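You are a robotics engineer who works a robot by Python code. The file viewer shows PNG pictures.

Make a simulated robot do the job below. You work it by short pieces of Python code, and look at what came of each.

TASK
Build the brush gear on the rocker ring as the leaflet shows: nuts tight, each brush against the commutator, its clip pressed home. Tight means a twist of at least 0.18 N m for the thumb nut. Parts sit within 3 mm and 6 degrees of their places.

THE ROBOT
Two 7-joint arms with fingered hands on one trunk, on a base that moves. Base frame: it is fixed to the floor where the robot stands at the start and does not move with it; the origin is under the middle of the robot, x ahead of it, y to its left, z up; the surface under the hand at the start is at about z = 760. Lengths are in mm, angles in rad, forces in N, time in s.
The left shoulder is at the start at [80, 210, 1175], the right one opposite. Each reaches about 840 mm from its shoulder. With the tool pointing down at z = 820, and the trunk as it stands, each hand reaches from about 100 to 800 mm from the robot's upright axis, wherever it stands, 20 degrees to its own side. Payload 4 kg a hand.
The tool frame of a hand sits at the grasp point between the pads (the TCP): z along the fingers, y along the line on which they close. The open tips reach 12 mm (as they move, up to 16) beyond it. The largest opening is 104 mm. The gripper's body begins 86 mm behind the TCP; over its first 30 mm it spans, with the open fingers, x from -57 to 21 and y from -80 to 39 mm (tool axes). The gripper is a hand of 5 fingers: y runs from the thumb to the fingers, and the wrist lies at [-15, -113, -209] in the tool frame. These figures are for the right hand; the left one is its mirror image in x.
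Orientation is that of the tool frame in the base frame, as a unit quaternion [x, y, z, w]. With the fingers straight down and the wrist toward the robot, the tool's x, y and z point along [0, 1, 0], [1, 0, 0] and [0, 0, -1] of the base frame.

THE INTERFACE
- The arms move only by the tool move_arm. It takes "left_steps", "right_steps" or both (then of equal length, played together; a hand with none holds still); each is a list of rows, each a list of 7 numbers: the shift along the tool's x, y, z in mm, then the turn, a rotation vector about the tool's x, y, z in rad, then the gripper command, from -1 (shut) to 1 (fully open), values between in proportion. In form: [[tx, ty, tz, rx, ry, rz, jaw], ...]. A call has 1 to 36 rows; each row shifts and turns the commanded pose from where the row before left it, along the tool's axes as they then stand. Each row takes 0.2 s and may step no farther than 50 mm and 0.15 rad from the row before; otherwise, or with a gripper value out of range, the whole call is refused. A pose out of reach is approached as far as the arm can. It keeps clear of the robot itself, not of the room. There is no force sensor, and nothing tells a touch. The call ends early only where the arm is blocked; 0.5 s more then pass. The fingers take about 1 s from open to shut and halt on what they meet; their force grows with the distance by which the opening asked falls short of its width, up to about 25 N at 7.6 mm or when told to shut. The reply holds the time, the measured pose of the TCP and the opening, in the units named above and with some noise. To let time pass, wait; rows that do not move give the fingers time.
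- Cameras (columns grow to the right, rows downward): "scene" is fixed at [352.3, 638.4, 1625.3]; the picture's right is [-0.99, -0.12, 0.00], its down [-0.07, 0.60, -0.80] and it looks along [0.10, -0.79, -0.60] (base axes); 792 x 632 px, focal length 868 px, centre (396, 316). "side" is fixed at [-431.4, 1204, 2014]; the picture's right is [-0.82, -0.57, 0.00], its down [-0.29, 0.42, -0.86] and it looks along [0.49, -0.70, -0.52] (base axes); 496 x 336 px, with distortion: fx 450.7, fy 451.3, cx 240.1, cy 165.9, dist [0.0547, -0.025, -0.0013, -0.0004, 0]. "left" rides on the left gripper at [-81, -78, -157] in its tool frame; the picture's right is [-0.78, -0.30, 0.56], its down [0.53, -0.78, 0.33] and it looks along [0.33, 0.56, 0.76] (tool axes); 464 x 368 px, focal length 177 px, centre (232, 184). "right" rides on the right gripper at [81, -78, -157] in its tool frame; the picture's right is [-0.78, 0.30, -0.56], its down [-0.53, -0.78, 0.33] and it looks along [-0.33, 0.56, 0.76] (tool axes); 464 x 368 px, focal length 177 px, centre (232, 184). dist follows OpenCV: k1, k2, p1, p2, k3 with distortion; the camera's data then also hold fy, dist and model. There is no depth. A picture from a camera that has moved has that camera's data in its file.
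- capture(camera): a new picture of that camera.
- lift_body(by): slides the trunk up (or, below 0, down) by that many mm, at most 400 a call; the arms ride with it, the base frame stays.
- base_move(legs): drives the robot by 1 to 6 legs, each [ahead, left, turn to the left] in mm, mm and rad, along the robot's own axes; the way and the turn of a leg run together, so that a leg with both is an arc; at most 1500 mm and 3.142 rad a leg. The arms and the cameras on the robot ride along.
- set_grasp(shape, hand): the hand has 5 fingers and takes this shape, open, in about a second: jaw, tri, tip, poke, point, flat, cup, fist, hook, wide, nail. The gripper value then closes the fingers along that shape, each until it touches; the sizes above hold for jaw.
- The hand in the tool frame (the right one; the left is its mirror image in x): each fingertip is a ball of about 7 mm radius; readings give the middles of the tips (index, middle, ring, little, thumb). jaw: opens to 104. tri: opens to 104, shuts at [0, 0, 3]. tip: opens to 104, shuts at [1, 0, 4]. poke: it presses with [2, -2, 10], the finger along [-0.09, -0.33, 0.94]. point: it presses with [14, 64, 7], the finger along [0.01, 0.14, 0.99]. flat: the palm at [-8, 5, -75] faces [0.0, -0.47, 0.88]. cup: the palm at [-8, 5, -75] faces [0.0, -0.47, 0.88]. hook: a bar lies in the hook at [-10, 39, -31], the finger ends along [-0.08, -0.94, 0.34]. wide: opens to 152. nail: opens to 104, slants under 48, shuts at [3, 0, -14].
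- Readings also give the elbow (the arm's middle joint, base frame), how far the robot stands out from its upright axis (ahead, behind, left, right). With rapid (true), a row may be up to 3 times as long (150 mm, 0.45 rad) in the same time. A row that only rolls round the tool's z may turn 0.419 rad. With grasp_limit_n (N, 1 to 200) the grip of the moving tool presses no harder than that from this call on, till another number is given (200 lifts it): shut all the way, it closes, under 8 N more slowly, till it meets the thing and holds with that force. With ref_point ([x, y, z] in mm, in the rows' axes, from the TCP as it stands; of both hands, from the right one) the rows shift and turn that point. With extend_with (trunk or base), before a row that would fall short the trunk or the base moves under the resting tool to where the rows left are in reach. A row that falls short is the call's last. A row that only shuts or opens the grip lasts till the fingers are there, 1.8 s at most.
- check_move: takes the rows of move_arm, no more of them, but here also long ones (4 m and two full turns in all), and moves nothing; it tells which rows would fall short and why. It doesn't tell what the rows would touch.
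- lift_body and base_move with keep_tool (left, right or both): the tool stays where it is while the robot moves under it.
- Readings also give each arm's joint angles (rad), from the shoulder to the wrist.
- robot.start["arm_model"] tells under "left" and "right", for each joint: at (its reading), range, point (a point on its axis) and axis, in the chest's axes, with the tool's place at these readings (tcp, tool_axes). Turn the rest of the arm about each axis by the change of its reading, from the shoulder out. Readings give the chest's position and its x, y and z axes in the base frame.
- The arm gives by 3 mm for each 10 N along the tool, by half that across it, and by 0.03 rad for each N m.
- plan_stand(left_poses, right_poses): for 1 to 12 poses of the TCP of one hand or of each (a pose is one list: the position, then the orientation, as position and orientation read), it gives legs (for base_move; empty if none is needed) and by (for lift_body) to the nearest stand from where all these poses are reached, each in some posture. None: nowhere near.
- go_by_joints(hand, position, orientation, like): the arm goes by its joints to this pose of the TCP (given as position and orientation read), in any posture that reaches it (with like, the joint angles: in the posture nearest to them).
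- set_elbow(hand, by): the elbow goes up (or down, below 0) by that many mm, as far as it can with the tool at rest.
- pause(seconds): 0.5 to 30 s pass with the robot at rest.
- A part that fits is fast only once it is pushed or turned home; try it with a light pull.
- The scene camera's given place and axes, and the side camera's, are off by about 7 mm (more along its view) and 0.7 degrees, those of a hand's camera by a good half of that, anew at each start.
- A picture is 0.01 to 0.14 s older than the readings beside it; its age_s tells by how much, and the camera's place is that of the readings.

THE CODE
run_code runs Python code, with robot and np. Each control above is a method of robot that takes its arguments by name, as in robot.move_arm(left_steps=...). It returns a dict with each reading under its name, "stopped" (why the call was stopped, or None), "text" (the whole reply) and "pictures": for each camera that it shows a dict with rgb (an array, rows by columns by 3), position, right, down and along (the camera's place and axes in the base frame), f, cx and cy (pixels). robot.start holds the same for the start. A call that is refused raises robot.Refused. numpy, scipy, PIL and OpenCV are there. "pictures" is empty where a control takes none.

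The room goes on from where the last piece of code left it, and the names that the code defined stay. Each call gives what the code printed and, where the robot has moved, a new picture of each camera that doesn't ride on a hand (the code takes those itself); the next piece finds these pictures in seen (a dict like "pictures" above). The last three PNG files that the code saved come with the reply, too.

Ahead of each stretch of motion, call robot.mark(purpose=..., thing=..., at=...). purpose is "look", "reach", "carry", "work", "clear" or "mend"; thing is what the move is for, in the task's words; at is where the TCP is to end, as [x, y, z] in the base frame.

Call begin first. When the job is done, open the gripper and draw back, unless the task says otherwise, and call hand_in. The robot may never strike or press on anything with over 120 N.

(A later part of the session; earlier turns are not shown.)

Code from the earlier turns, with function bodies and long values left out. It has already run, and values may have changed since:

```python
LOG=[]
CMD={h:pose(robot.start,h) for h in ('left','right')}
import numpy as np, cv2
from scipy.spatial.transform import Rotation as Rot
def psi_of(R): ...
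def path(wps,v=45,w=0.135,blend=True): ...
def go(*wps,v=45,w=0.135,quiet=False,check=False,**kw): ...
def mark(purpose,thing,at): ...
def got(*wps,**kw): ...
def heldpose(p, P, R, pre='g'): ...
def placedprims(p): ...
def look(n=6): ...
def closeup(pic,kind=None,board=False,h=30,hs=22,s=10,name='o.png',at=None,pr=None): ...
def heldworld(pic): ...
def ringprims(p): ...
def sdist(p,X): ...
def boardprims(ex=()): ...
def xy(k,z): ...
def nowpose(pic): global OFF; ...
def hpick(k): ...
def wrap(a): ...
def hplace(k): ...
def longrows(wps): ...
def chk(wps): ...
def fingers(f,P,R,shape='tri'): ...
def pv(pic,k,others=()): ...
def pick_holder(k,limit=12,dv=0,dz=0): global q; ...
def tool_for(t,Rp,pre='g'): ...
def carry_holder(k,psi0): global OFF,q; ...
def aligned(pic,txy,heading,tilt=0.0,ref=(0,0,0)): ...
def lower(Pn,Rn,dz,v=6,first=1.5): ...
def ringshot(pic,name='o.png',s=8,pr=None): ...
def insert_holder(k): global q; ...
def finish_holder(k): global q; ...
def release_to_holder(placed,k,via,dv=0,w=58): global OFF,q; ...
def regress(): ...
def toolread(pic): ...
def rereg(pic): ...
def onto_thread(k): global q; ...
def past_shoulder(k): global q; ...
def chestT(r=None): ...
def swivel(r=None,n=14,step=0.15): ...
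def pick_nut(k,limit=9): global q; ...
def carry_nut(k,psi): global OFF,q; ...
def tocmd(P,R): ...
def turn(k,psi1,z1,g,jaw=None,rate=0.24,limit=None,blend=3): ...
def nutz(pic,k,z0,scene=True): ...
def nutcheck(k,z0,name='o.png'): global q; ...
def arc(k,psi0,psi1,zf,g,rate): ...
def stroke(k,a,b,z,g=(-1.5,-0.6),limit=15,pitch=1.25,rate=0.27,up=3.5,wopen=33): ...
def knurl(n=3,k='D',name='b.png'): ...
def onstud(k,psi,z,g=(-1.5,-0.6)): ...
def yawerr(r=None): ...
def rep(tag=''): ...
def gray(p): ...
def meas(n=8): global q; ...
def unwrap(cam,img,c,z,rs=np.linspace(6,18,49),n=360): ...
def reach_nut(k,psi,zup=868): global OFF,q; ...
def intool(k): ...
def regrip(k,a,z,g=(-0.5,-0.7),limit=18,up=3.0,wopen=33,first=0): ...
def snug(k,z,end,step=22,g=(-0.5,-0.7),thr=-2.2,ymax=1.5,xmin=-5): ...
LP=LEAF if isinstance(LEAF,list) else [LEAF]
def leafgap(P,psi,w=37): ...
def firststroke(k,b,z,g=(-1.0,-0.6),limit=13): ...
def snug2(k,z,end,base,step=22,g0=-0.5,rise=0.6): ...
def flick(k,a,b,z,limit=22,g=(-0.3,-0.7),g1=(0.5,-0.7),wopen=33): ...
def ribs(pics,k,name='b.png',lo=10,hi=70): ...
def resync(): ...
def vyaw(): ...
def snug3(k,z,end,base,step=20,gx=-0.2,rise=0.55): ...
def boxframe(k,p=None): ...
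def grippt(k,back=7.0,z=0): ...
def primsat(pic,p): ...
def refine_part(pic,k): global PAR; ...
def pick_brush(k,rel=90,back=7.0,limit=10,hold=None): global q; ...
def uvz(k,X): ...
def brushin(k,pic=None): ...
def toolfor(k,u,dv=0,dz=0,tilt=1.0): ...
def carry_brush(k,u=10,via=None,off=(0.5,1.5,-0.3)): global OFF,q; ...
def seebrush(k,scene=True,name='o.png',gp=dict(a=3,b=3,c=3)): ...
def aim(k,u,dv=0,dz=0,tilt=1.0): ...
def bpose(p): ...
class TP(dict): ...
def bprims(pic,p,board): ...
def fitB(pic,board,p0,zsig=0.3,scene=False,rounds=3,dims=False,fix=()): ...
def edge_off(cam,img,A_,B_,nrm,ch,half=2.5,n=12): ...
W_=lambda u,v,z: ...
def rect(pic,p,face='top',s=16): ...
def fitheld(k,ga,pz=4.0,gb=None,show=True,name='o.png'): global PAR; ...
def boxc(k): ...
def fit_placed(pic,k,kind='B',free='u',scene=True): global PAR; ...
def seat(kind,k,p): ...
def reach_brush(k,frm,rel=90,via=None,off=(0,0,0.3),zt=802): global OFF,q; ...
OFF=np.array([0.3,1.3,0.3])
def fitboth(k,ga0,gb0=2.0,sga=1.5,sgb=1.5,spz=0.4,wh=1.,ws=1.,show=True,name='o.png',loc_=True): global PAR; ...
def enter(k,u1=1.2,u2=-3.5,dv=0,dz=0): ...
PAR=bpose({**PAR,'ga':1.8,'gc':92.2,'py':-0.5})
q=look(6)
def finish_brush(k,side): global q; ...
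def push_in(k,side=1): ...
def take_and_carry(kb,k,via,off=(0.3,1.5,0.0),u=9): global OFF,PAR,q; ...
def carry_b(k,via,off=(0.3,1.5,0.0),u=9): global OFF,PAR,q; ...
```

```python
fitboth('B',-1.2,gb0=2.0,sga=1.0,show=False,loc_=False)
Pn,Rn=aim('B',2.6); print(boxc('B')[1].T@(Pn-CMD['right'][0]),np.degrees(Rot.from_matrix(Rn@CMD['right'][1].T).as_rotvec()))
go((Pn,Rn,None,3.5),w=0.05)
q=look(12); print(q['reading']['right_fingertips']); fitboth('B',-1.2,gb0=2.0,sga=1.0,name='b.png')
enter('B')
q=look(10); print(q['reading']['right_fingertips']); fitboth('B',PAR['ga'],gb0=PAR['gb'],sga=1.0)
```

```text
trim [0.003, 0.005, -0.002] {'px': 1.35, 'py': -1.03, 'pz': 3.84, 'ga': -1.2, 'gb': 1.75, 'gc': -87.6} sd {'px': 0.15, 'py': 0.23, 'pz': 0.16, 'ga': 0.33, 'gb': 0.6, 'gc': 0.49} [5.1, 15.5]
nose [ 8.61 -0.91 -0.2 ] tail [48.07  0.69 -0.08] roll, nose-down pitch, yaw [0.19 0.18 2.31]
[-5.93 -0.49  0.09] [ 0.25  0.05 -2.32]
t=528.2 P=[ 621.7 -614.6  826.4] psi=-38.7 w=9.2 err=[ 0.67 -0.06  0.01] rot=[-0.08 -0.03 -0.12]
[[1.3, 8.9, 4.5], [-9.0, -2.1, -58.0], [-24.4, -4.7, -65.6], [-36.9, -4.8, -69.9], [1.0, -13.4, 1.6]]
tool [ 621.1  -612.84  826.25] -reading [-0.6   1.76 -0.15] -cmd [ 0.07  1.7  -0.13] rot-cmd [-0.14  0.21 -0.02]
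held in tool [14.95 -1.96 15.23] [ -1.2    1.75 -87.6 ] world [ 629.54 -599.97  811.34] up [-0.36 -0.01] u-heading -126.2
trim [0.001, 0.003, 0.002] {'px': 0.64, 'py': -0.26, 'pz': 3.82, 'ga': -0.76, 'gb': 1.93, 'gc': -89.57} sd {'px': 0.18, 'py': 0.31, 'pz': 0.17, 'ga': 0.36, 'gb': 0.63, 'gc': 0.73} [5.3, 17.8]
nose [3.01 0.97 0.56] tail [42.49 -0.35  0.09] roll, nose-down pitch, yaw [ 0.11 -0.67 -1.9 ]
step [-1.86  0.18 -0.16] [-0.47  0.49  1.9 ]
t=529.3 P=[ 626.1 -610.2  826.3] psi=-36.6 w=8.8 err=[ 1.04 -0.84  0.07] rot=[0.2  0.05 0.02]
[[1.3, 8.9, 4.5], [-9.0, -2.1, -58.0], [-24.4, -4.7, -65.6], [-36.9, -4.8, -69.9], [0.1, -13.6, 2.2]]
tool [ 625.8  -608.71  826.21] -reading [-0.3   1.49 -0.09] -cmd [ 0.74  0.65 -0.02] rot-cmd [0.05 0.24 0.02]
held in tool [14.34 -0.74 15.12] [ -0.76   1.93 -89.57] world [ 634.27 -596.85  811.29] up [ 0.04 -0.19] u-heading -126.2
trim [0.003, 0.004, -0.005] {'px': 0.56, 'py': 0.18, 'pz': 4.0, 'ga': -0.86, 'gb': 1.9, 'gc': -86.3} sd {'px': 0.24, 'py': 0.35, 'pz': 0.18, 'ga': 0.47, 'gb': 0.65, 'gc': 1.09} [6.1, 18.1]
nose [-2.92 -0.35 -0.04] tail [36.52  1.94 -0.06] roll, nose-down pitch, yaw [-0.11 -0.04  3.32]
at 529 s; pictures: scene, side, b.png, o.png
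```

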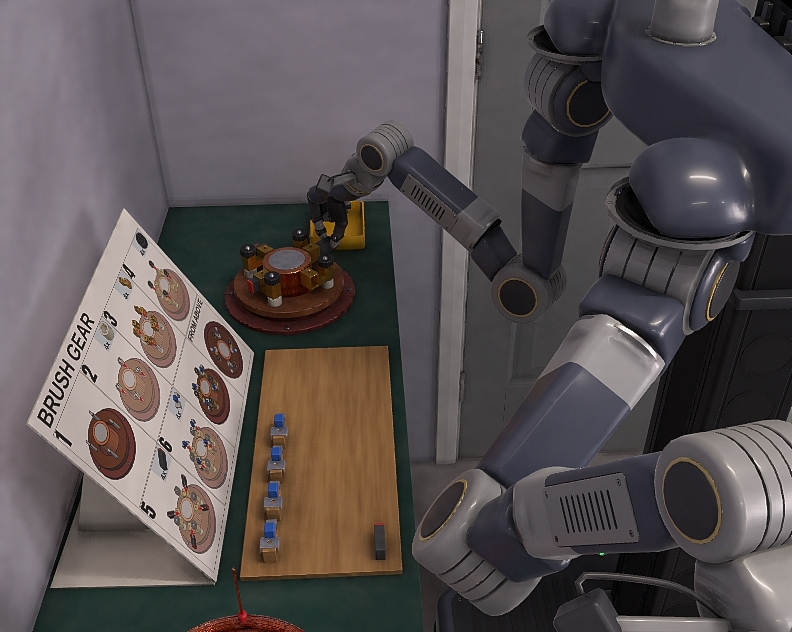

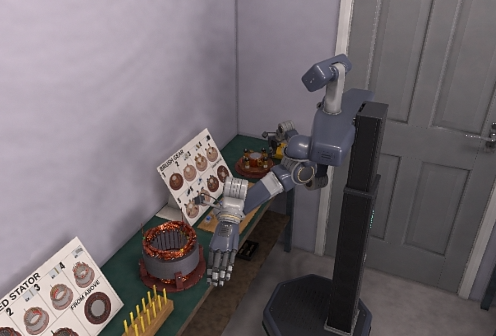

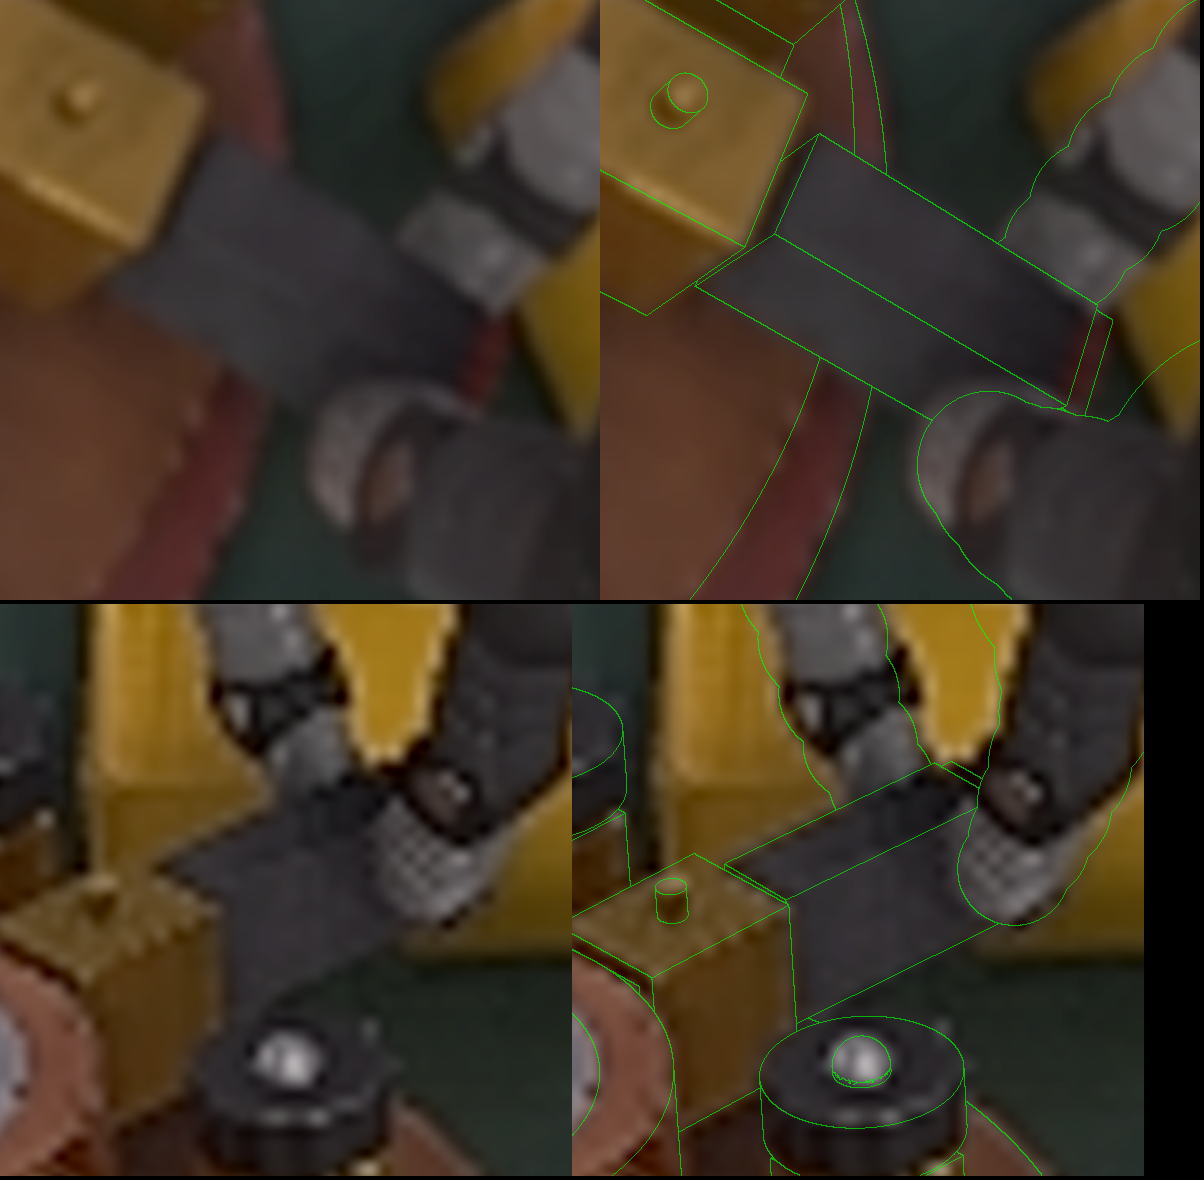

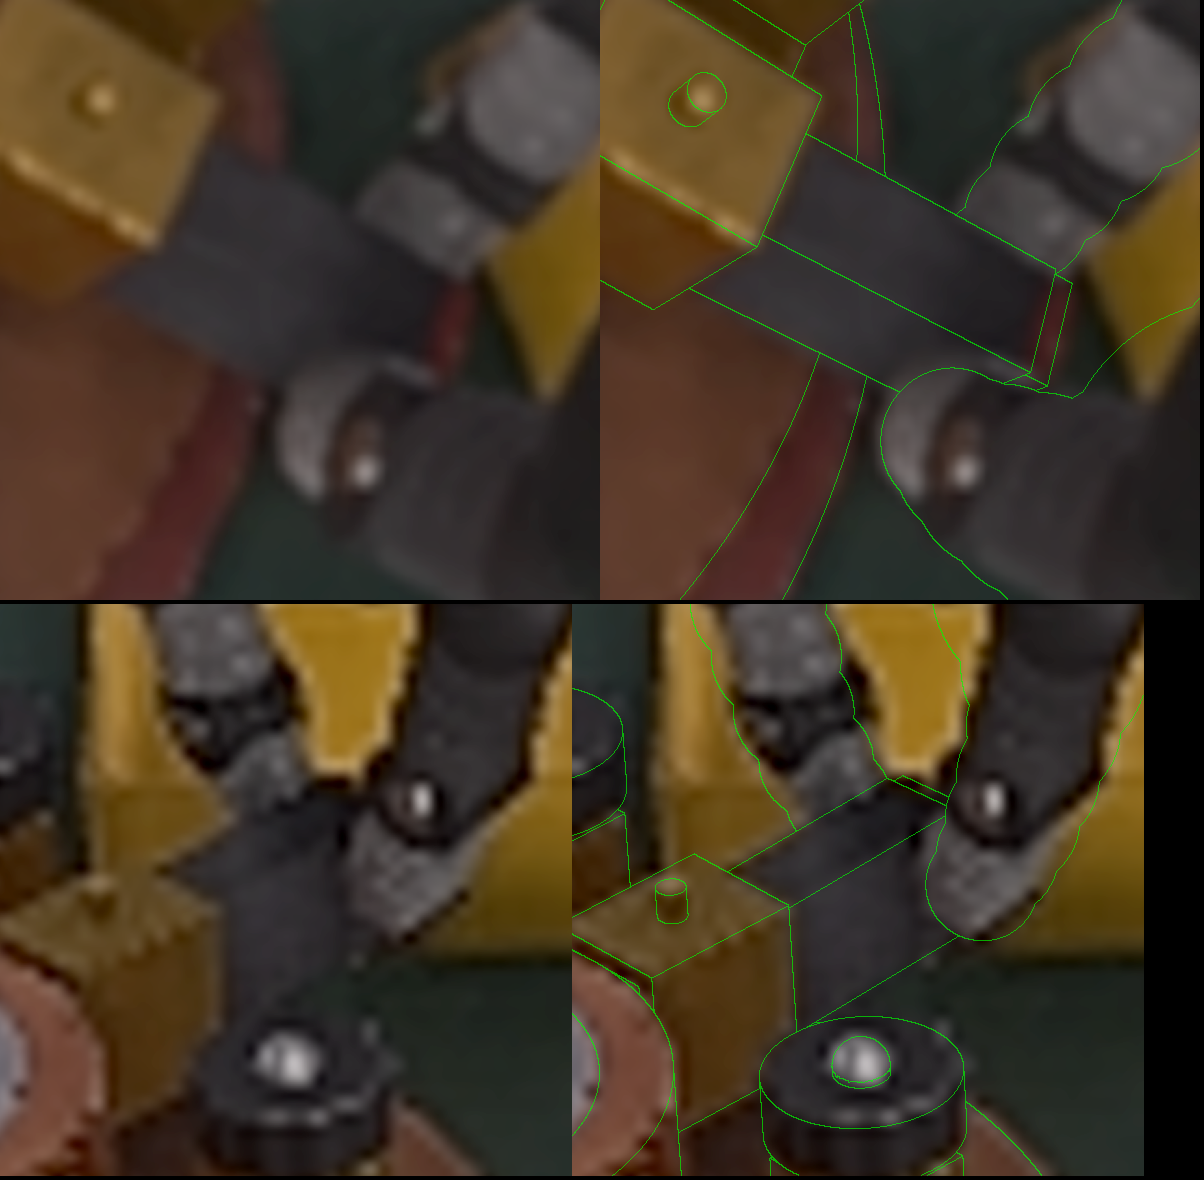

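```python
PAR=bpose({**PAR,'py':-0.3,'gc':-88.3})
Pa_,Rn=aim('B',-5.5); Pm,Rn=aim('B',-17.8); print(boxc('B')[1].T@(Pm-CMD['right'][0])); go((Pa_,Rn,None,2.8),(Pm,Rn,None,4.5),w=0.04)
q=look(6); print(q['reading']['right_fingertips']); n_,e_,a_=fitboth('B',PAR['ga'],gb0=PAR['gb'],sga=1.0,name='b.png')
assert n_[0]<-15
finish_brush('B',1)
```

```text
[-14.82  -1.14   0.07]
t=530.4 P=[ 633.5 -598.2  825.8] psi=-38.2 w=8.5 err=[ 0.61 -1.47 -0.5 ] rot=[ 0.17  0.17 -0.2 ]
[[1.0, 10.0, 4.1], [-9.0, -2.1, -58.0], [-24.4, -4.7, -65.6], [-36.9, -4.8, -69.9], [-0.1, -12.1, 1.4]]
tool [ 632.56 -596.83  826.6 ] -reading [-0.94  1.37  0.8 ] -cmd [-0.33 -0.1   0.29] rot-cmd [-0.    0.39 -0.16]
held in tool [14.23 -1.08 15.32] [ -0.86   1.9  -88.3 ] world [ 640.99 -585.12  811.43] up [0.15 0.06] u-heading -126.4
trim [-0.002, -0.001, 0.002] {'px': 0.23, 'py': -0.03, 'pz': 3.97, 'ga': -0.88, 'gb': 1.97, 'gc': -89.55} sd {'px': 0.27, 'py': 0.43, 'pz': 0.19, 'ga': 0.49, 'gb': 0.72, 'gc': 1.9} [8.4, 22.7]
nose [-16.19   0.66   0.27] tail [23.3  -0.32  0.37] roll, nose-down pitch, yaw [-0.16  0.15 -1.43]
t=531.9 P=[ 633.2 -597.4  827.6] psi=-38.2 w=25.2 err=[ 0.31 -0.67  1.3 ] rot=[ 0.17  0.17 -0.2 ]
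t=534.0 P=[ 624.4 -593.7  825.8] psi=-38.6 w=4.8 err=[-2.48 -2.69  1.26] rot=[-0.1  -0.05 -0.6 ]
[[1.5, 11.2, 4.1], [-8.1, -2.6, -46.2], [-24.3, -7.1, -55.1], [-36.3, -8.0, -62.5], [-0.1, -11.4, 3.5]]
tool [ 624.7  -593.61  825.18] -reading [ 0.3   0.09 -0.62] -cmd [-2.18 -2.59  0.64] rot-cmd [-0.21  0.25 -0.52]
{'BBdu': 0.23}
index in box frame [18.67  2.73  0.22] lag along u 3.0988160724116076
at 534 s; pictures: scene, side, b.png, o.png
```

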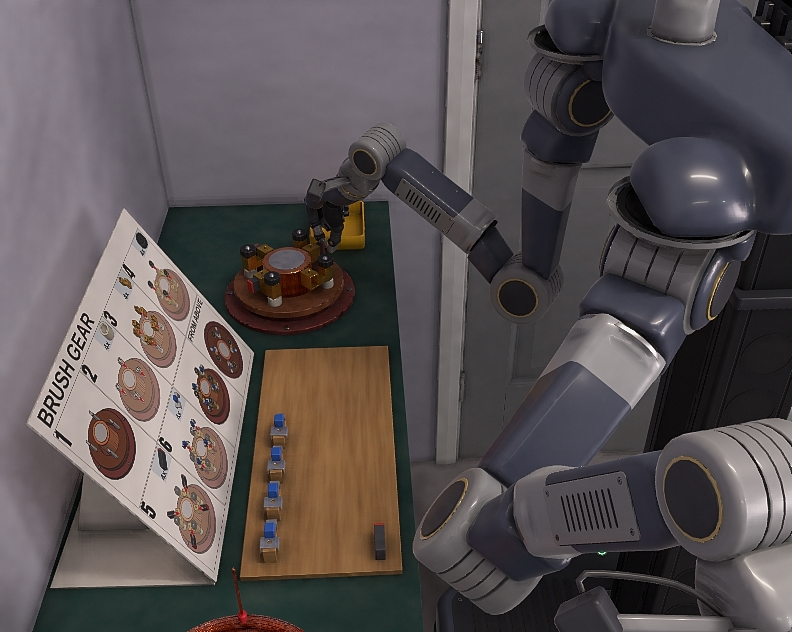

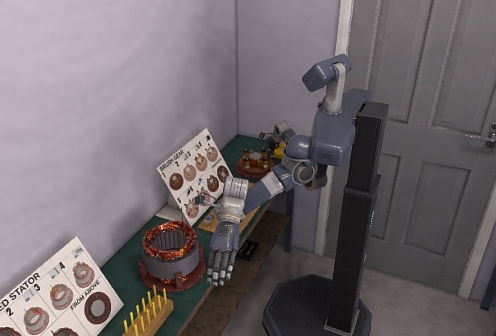

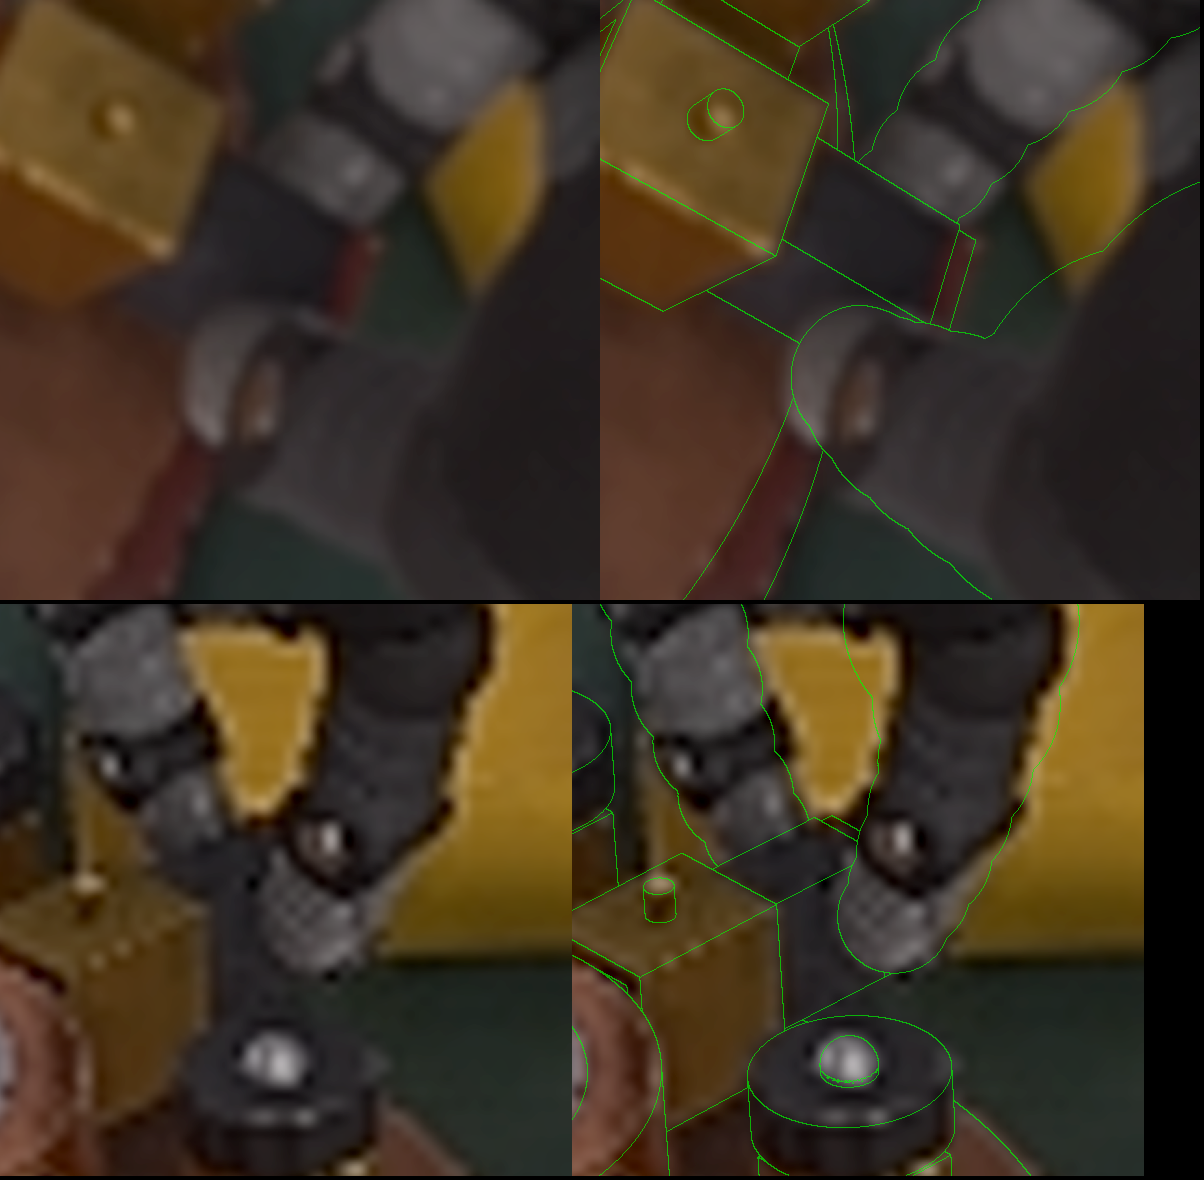

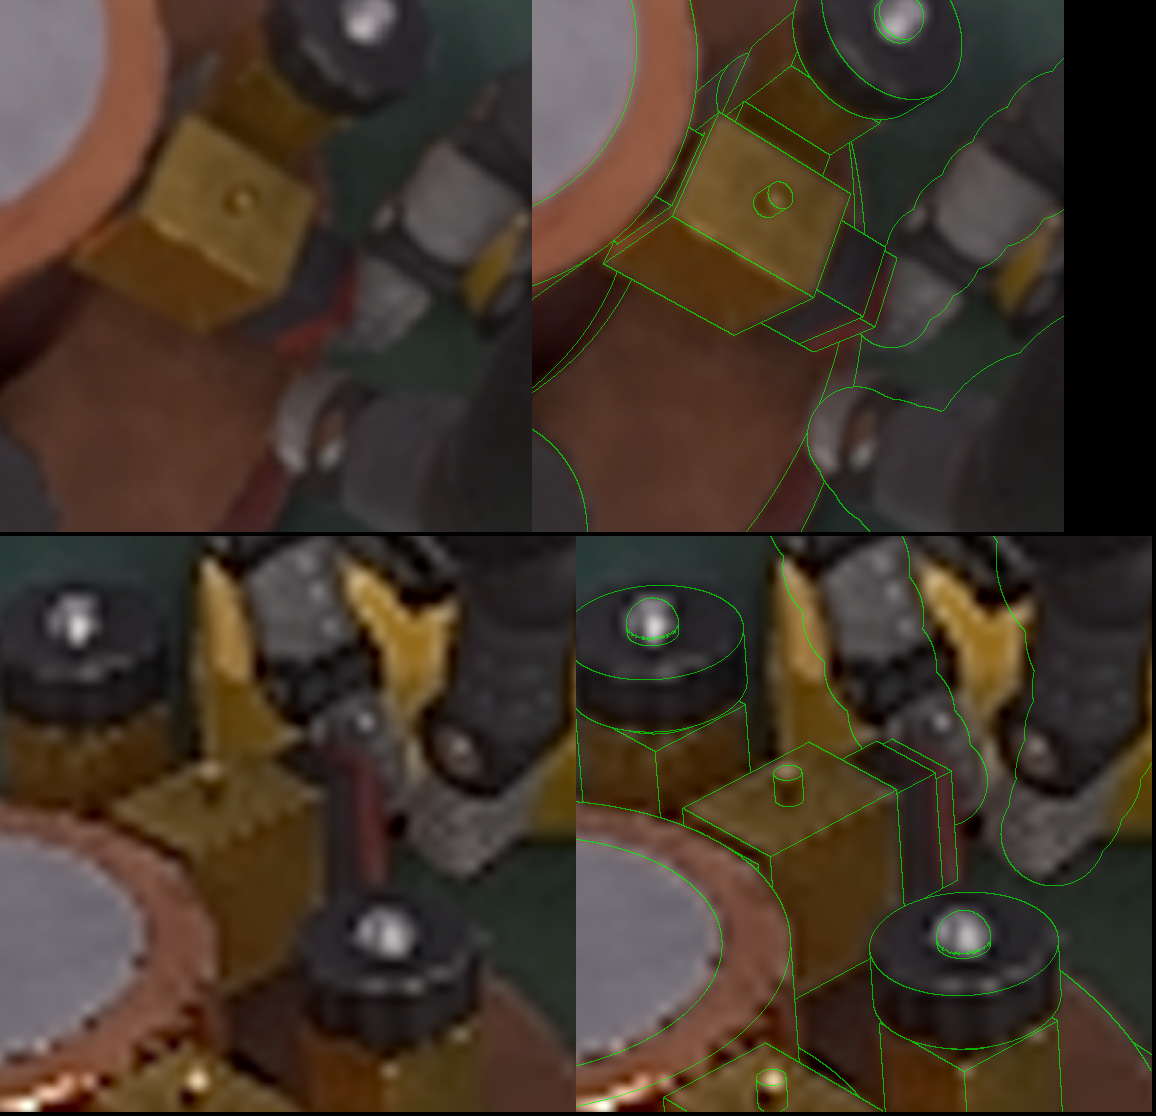

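```python
reach_brush('B1','B',rel=90,via=(545,-370,872),off=(-0.8,-0.8,0.8))
print(LOG[-1]['right_elbow'])
closeup(q,board=True,at=xy('B1',780),h=40,hs=28)
```

```text
leaflet gap 148.5
clearance at grasp [(76.8, 'K1pl'), (77.1, 'K1f0')]
t=538.1 P=[458.3 -31.8 798.5] psi=9.7 w=24.1 err=[-0.76  0.79 -2.7 ] rot=[ 0.07  0.09 -0.34]
[-1.176, 0.492, 0.002, 1.377, -0.588, -1.58, 1.08]
tool [457.11 -32.7  799.36] -reading [-1.19 -0.9   0.86] -cmd [-1.96 -0.12 -1.84] rot-cmd [ 0.04  0.04 -0.43]
[283.7, -341.5, 904.1]
at 538 s; pictures: scene, side, o.png
```

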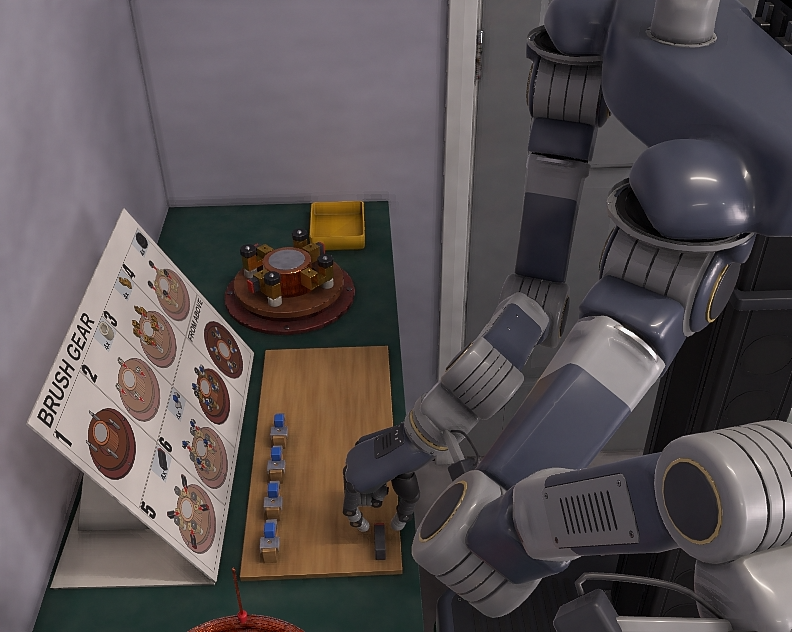

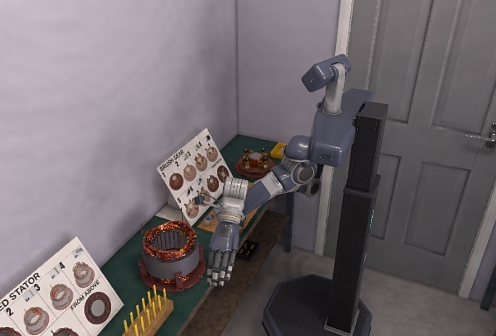

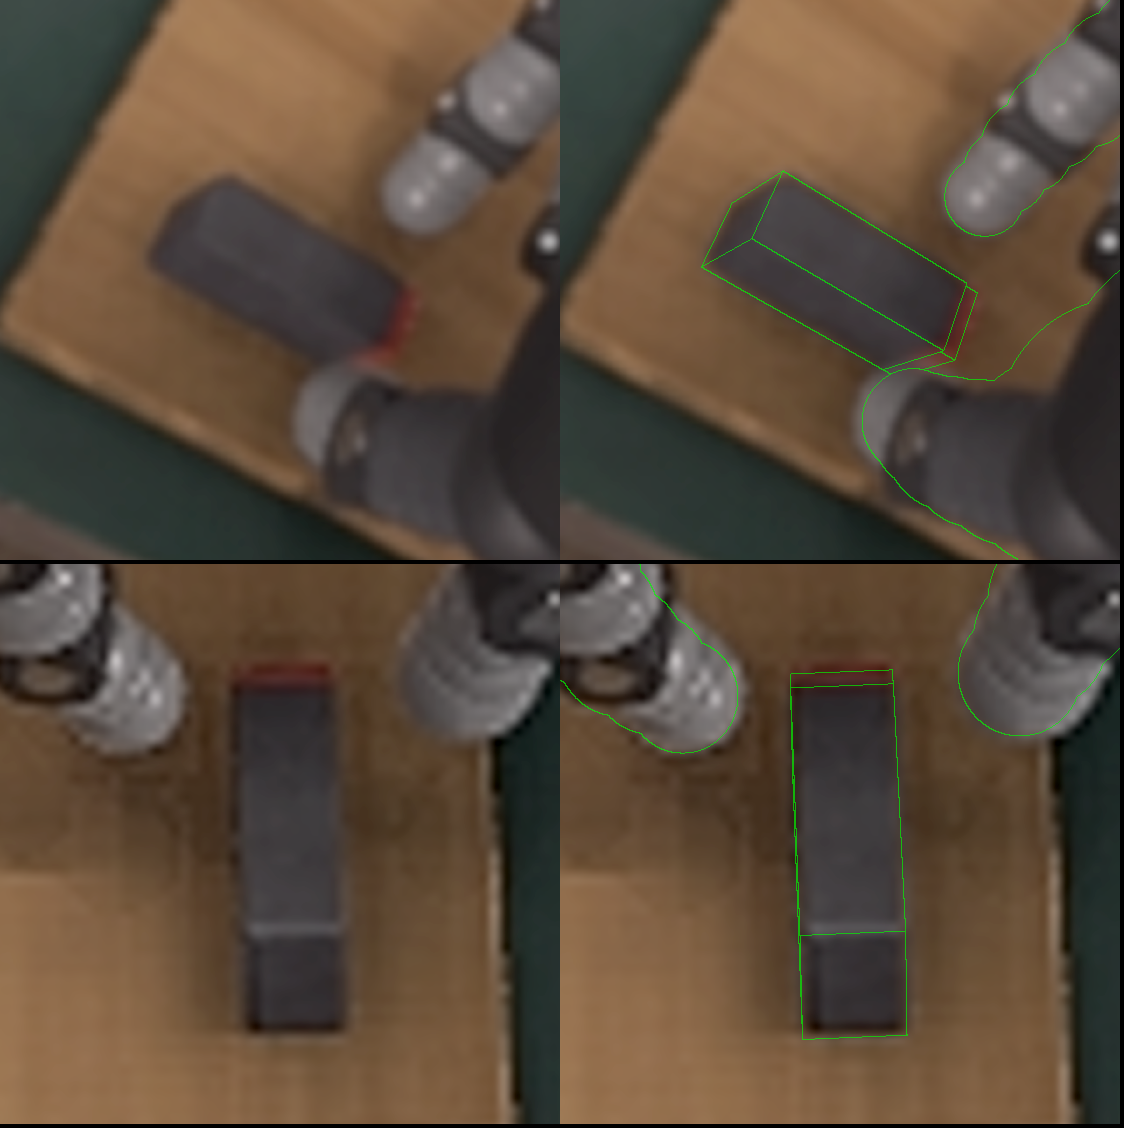

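```python
pick_brush('B1'); closeup(q,'B',board=True,at=heldworld(q)[0]+[0,0,10],h=36,hs=26,name='b.png')
f=q['reading']['right_fingertips']; assert abs(PAR['gc']+90)<6 and 19<f[0][1]-f[4][1]<26
carry_b('C',via=(520,-260,866))
fitboth('C',-1.2,gb0=2.0,sga=1.0)
```

```text
B1 [0.16, -0.03, 0.5]
t=539.1 P=[458.9 -34.  787. ] psi=10.7 w=24.1 err=[-1.66 -0.33  0.16] rot=[-0.1   0.23 -0.22]
t=540.6 P=[458.9 -34.  787. ] psi=10.7 w=7.7 err=[-1.66 -0.33  0.16] rot=[-0.1   0.23 -0.22]
[[0.7, 10.9, 3.8], [-8.0, -2.4, -52.6], [-24.7, -6.5, -59.7], [-35.6, -8.2, -67.8], [0.2, -10.3, 3.7]]
tool [459.43 -34.89 787.45] -reading [ 0.53 -0.89  0.45] -cmd [-1.13 -1.22  0.61] rot-cmd [-0.11  0.17 -0.31]
expected [14.41 -0.53 16.7 ] -90.12588475823054
tool [459.47 -34.93 787.41] -reading [ 0.57 -0.93  0.41] -cmd [-1.1  -1.26  0.57] rot-cmd [-0.1   0.16 -0.31]
held in tool [13.78 -0.03 16.7 ] [  0.     0.   -88.48] world [456.85 -21.42 770.7 ] up [0.16 0.1 ] u-heading -77.9
22 brush gap [112. 110. 105.  99.  94.  91.  87.  85.  82.  82.  90.  98. 112. 131. 116.  95.  77.  53.  32.  12.   9.   9.]
t=545.5 P=[ 593.8 -466.6  827.4] psi=-126.9 w=7.8 err=[ 1.24  0.26 -0.64] rot=[-0.31  0.11 -0.05]
[[0.7, 10.9, 3.8], [-8.9, -2.4, -56.9], [-24.8, -5.2, -64.5], [-37.6, -5.2, -71.3], [0.2, -10.3, 3.7]] [-0.84, 1.007, 1.431, 1.408, -1.667, -1.758, 1.796] 7.8
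tool [ 593.59 -464.98  828.28] -reading [-0.21  1.62  0.88] -cmd [1.03 1.88 0.24] rot-cmd [-0.09  0.34 -0.04]
held in tool [13.44 -1.72 17.02] [ -1.5   2.3 -88.7] world [ 605.22 -472.5   811.52] up [0.34 0.09] u-heading 144.4
trim [-0.001, 0.0, -0.0] {'px': 1.79, 'py': 1.97, 'pz': 3.64, 'ga': -0.83, 'gb': 2.67, 'gc': -85.99} sd {'px': 0.14, 'py': 0.22, 'pz': 0.15, 'ga': 0.43, 'gb': 0.63, 'gc': 0.64} [4.4, 17.7]
nose [ 7.54 -0.16  1.01] tail [46.94  2.59  0.69] roll, nose-down pitch, yaw [-0.06 -0.46  3.99]
at 546 s; pictures: scene, side, b.png, o.png
```

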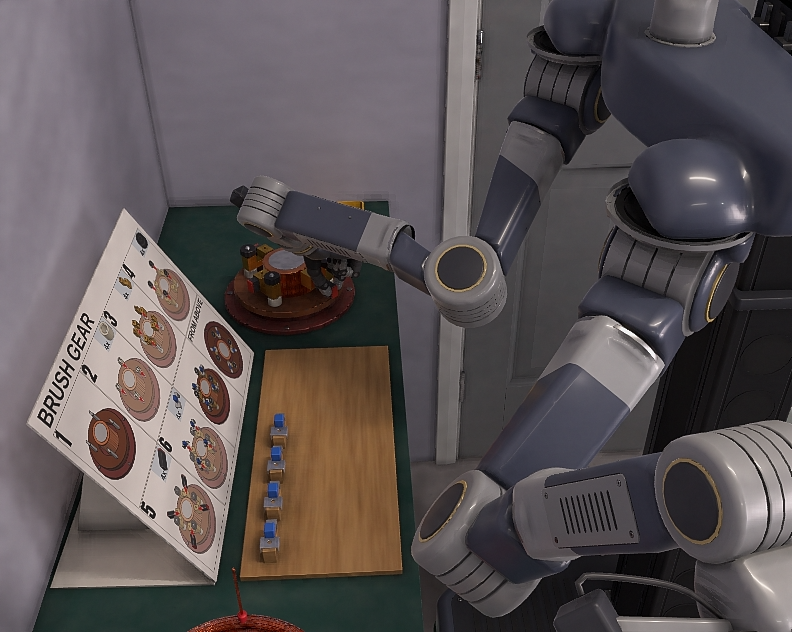

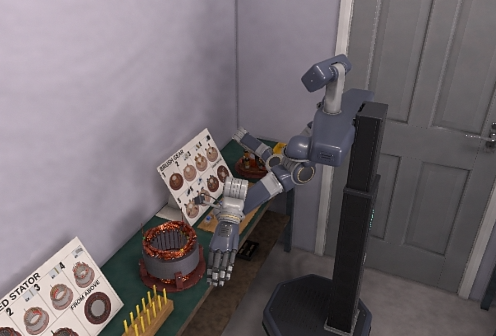

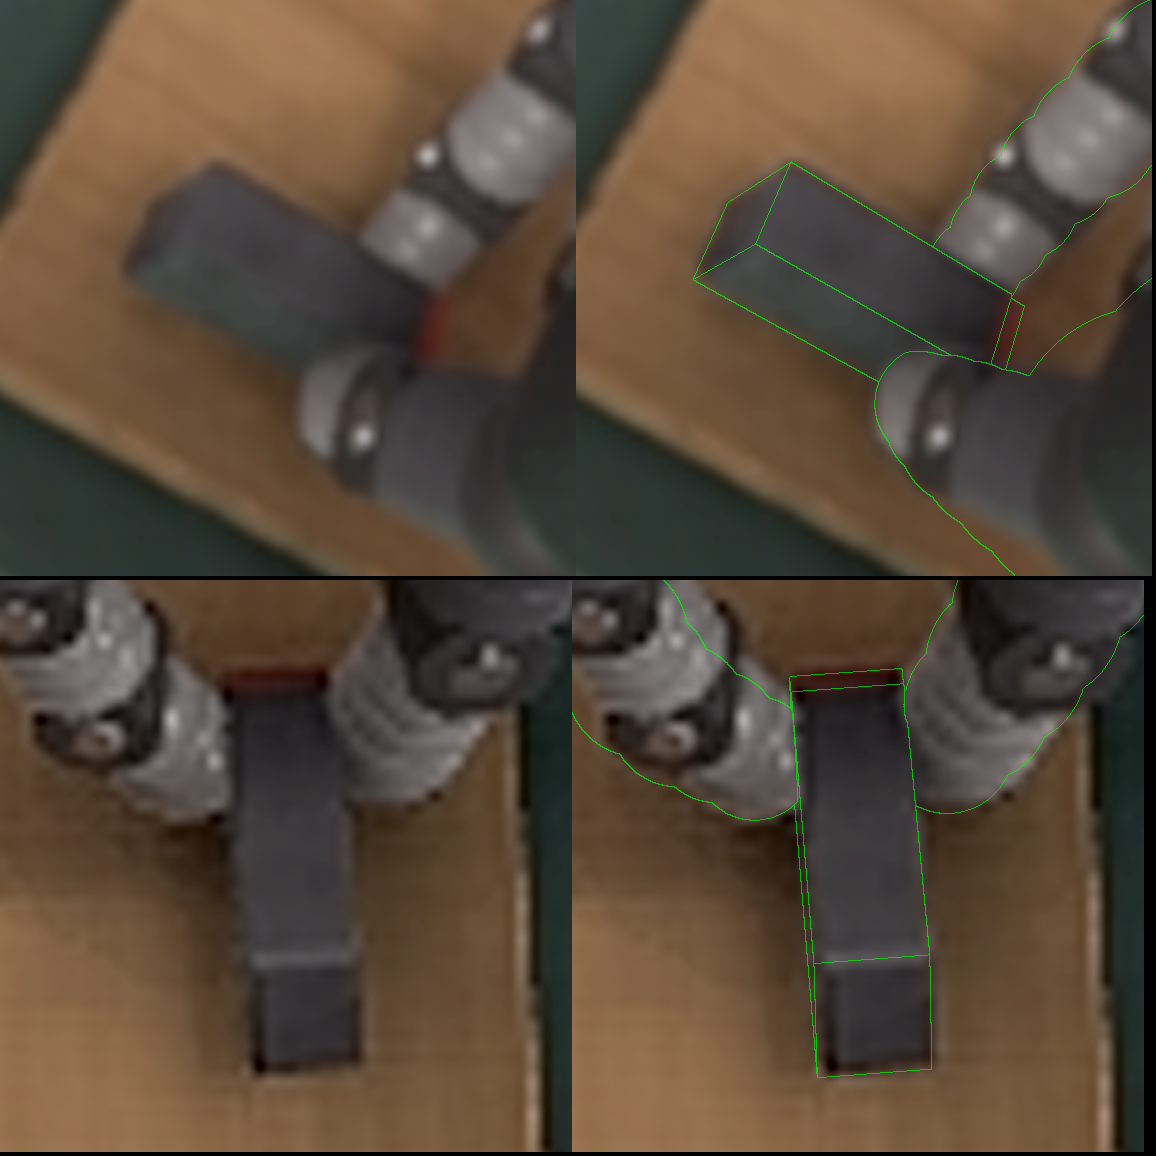

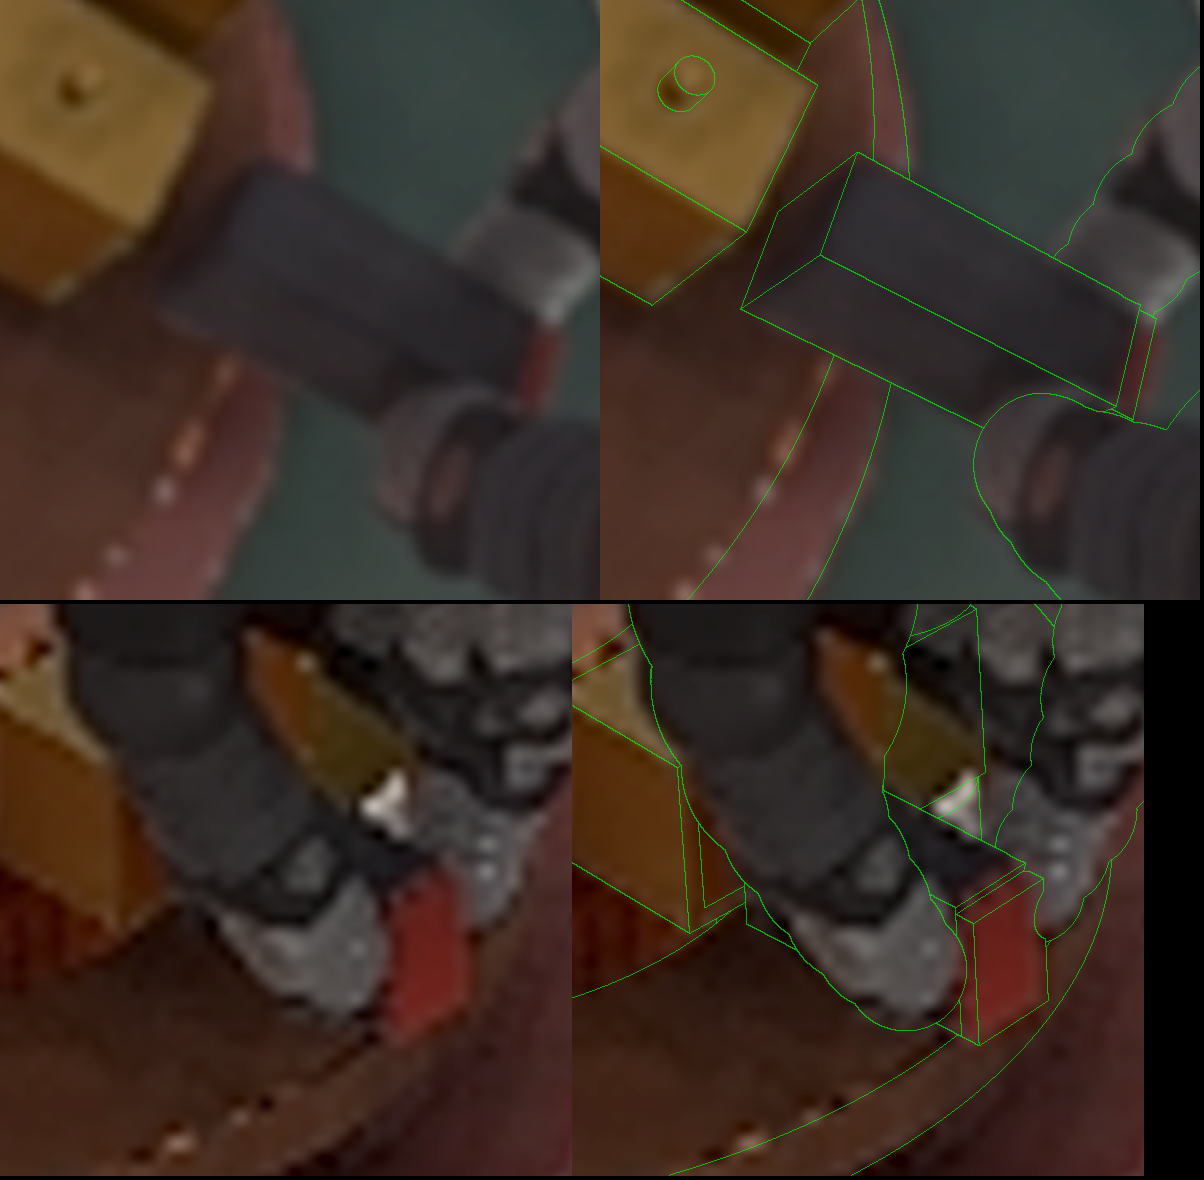

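```python
PAR=bpose({**PAR,'py':0.8,'gc':-88,'gb':2.0})
fitheld('C',-1.2,name='b.png')
Pn,Rn=aim('C',2.6); print(boxc('C')[1].T@(Pn-CMD['right'][0]),np.degrees(Rot.from_matrix(Rn@CMD['right'][1].T).as_rotvec()))
go((Pn,Rn,None,3.5),w=0.05)
q=look(12); print(q['reading']['right_fingertips']); fitheld('C',-1.2)
```

```text
tool [ 593.59 -465.02  828.21] -reading [-0.21  1.58  0.81] -cmd [1.02 1.84 0.16] rot-cmd [-0.09  0.32 -0.04]
held in tool [14.77 -0.11 16.51] [ -0.83   2.   -88.  ] world [ 605.33 -474.6   812.05] up [-0.03  0.73] u-heading 145.1
q171 {'px': 1.11, 'py': 2.05, 'gb': 3.41, 'gc': -86.95} sd {'gb': 1.28} [4.2]
nose [8.18 0.47 0.38] tail [47.62  2.56  0.28] roll, nose-down pitch, yaw [-0.83 -0.14  3.02]
[-5.66 -2.37 -0.33] [-0.6   0.59 -3.03]
t=546.3 P=[ 599.9 -468.3  828.4] psi=-129.7 w=7.8 err=[1.38 0.06 0.69] rot=[0.19 0.21 0.17]
[[0.7, 10.9, 3.8], [-8.9, -2.4, -56.9], [-24.8, -5.2, -64.5], [-37.6, -5.2, -71.3], [0.2, -10.3, 3.7]]
tool [ 599.51 -466.99  827.77] -reading [-0.39  1.31 -0.63] -cmd [0.99 1.36 0.06] rot-cmd [0.42 0.32 0.3 ]
held in tool [14.    0.59 16.91] [ -1.2    3.41 -86.95] world [ 609.57 -477.2   811.14] up [-0.01 -0.49] u-heading 143.5
q172 {'px': 0.57, 'py': 1.97, 'gb': 3.64, 'gc': -87.39} sd {'gb': 1.12} [10.4]
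nose [ 2.9   0.29 -0.3 ] tail [42.4   0.22 -0.1 ] roll, nose-down pitch, yaw [-0.63  0.28 -0.1 ]
at 546 s; pictures: scene, side, b.png, o.png
```

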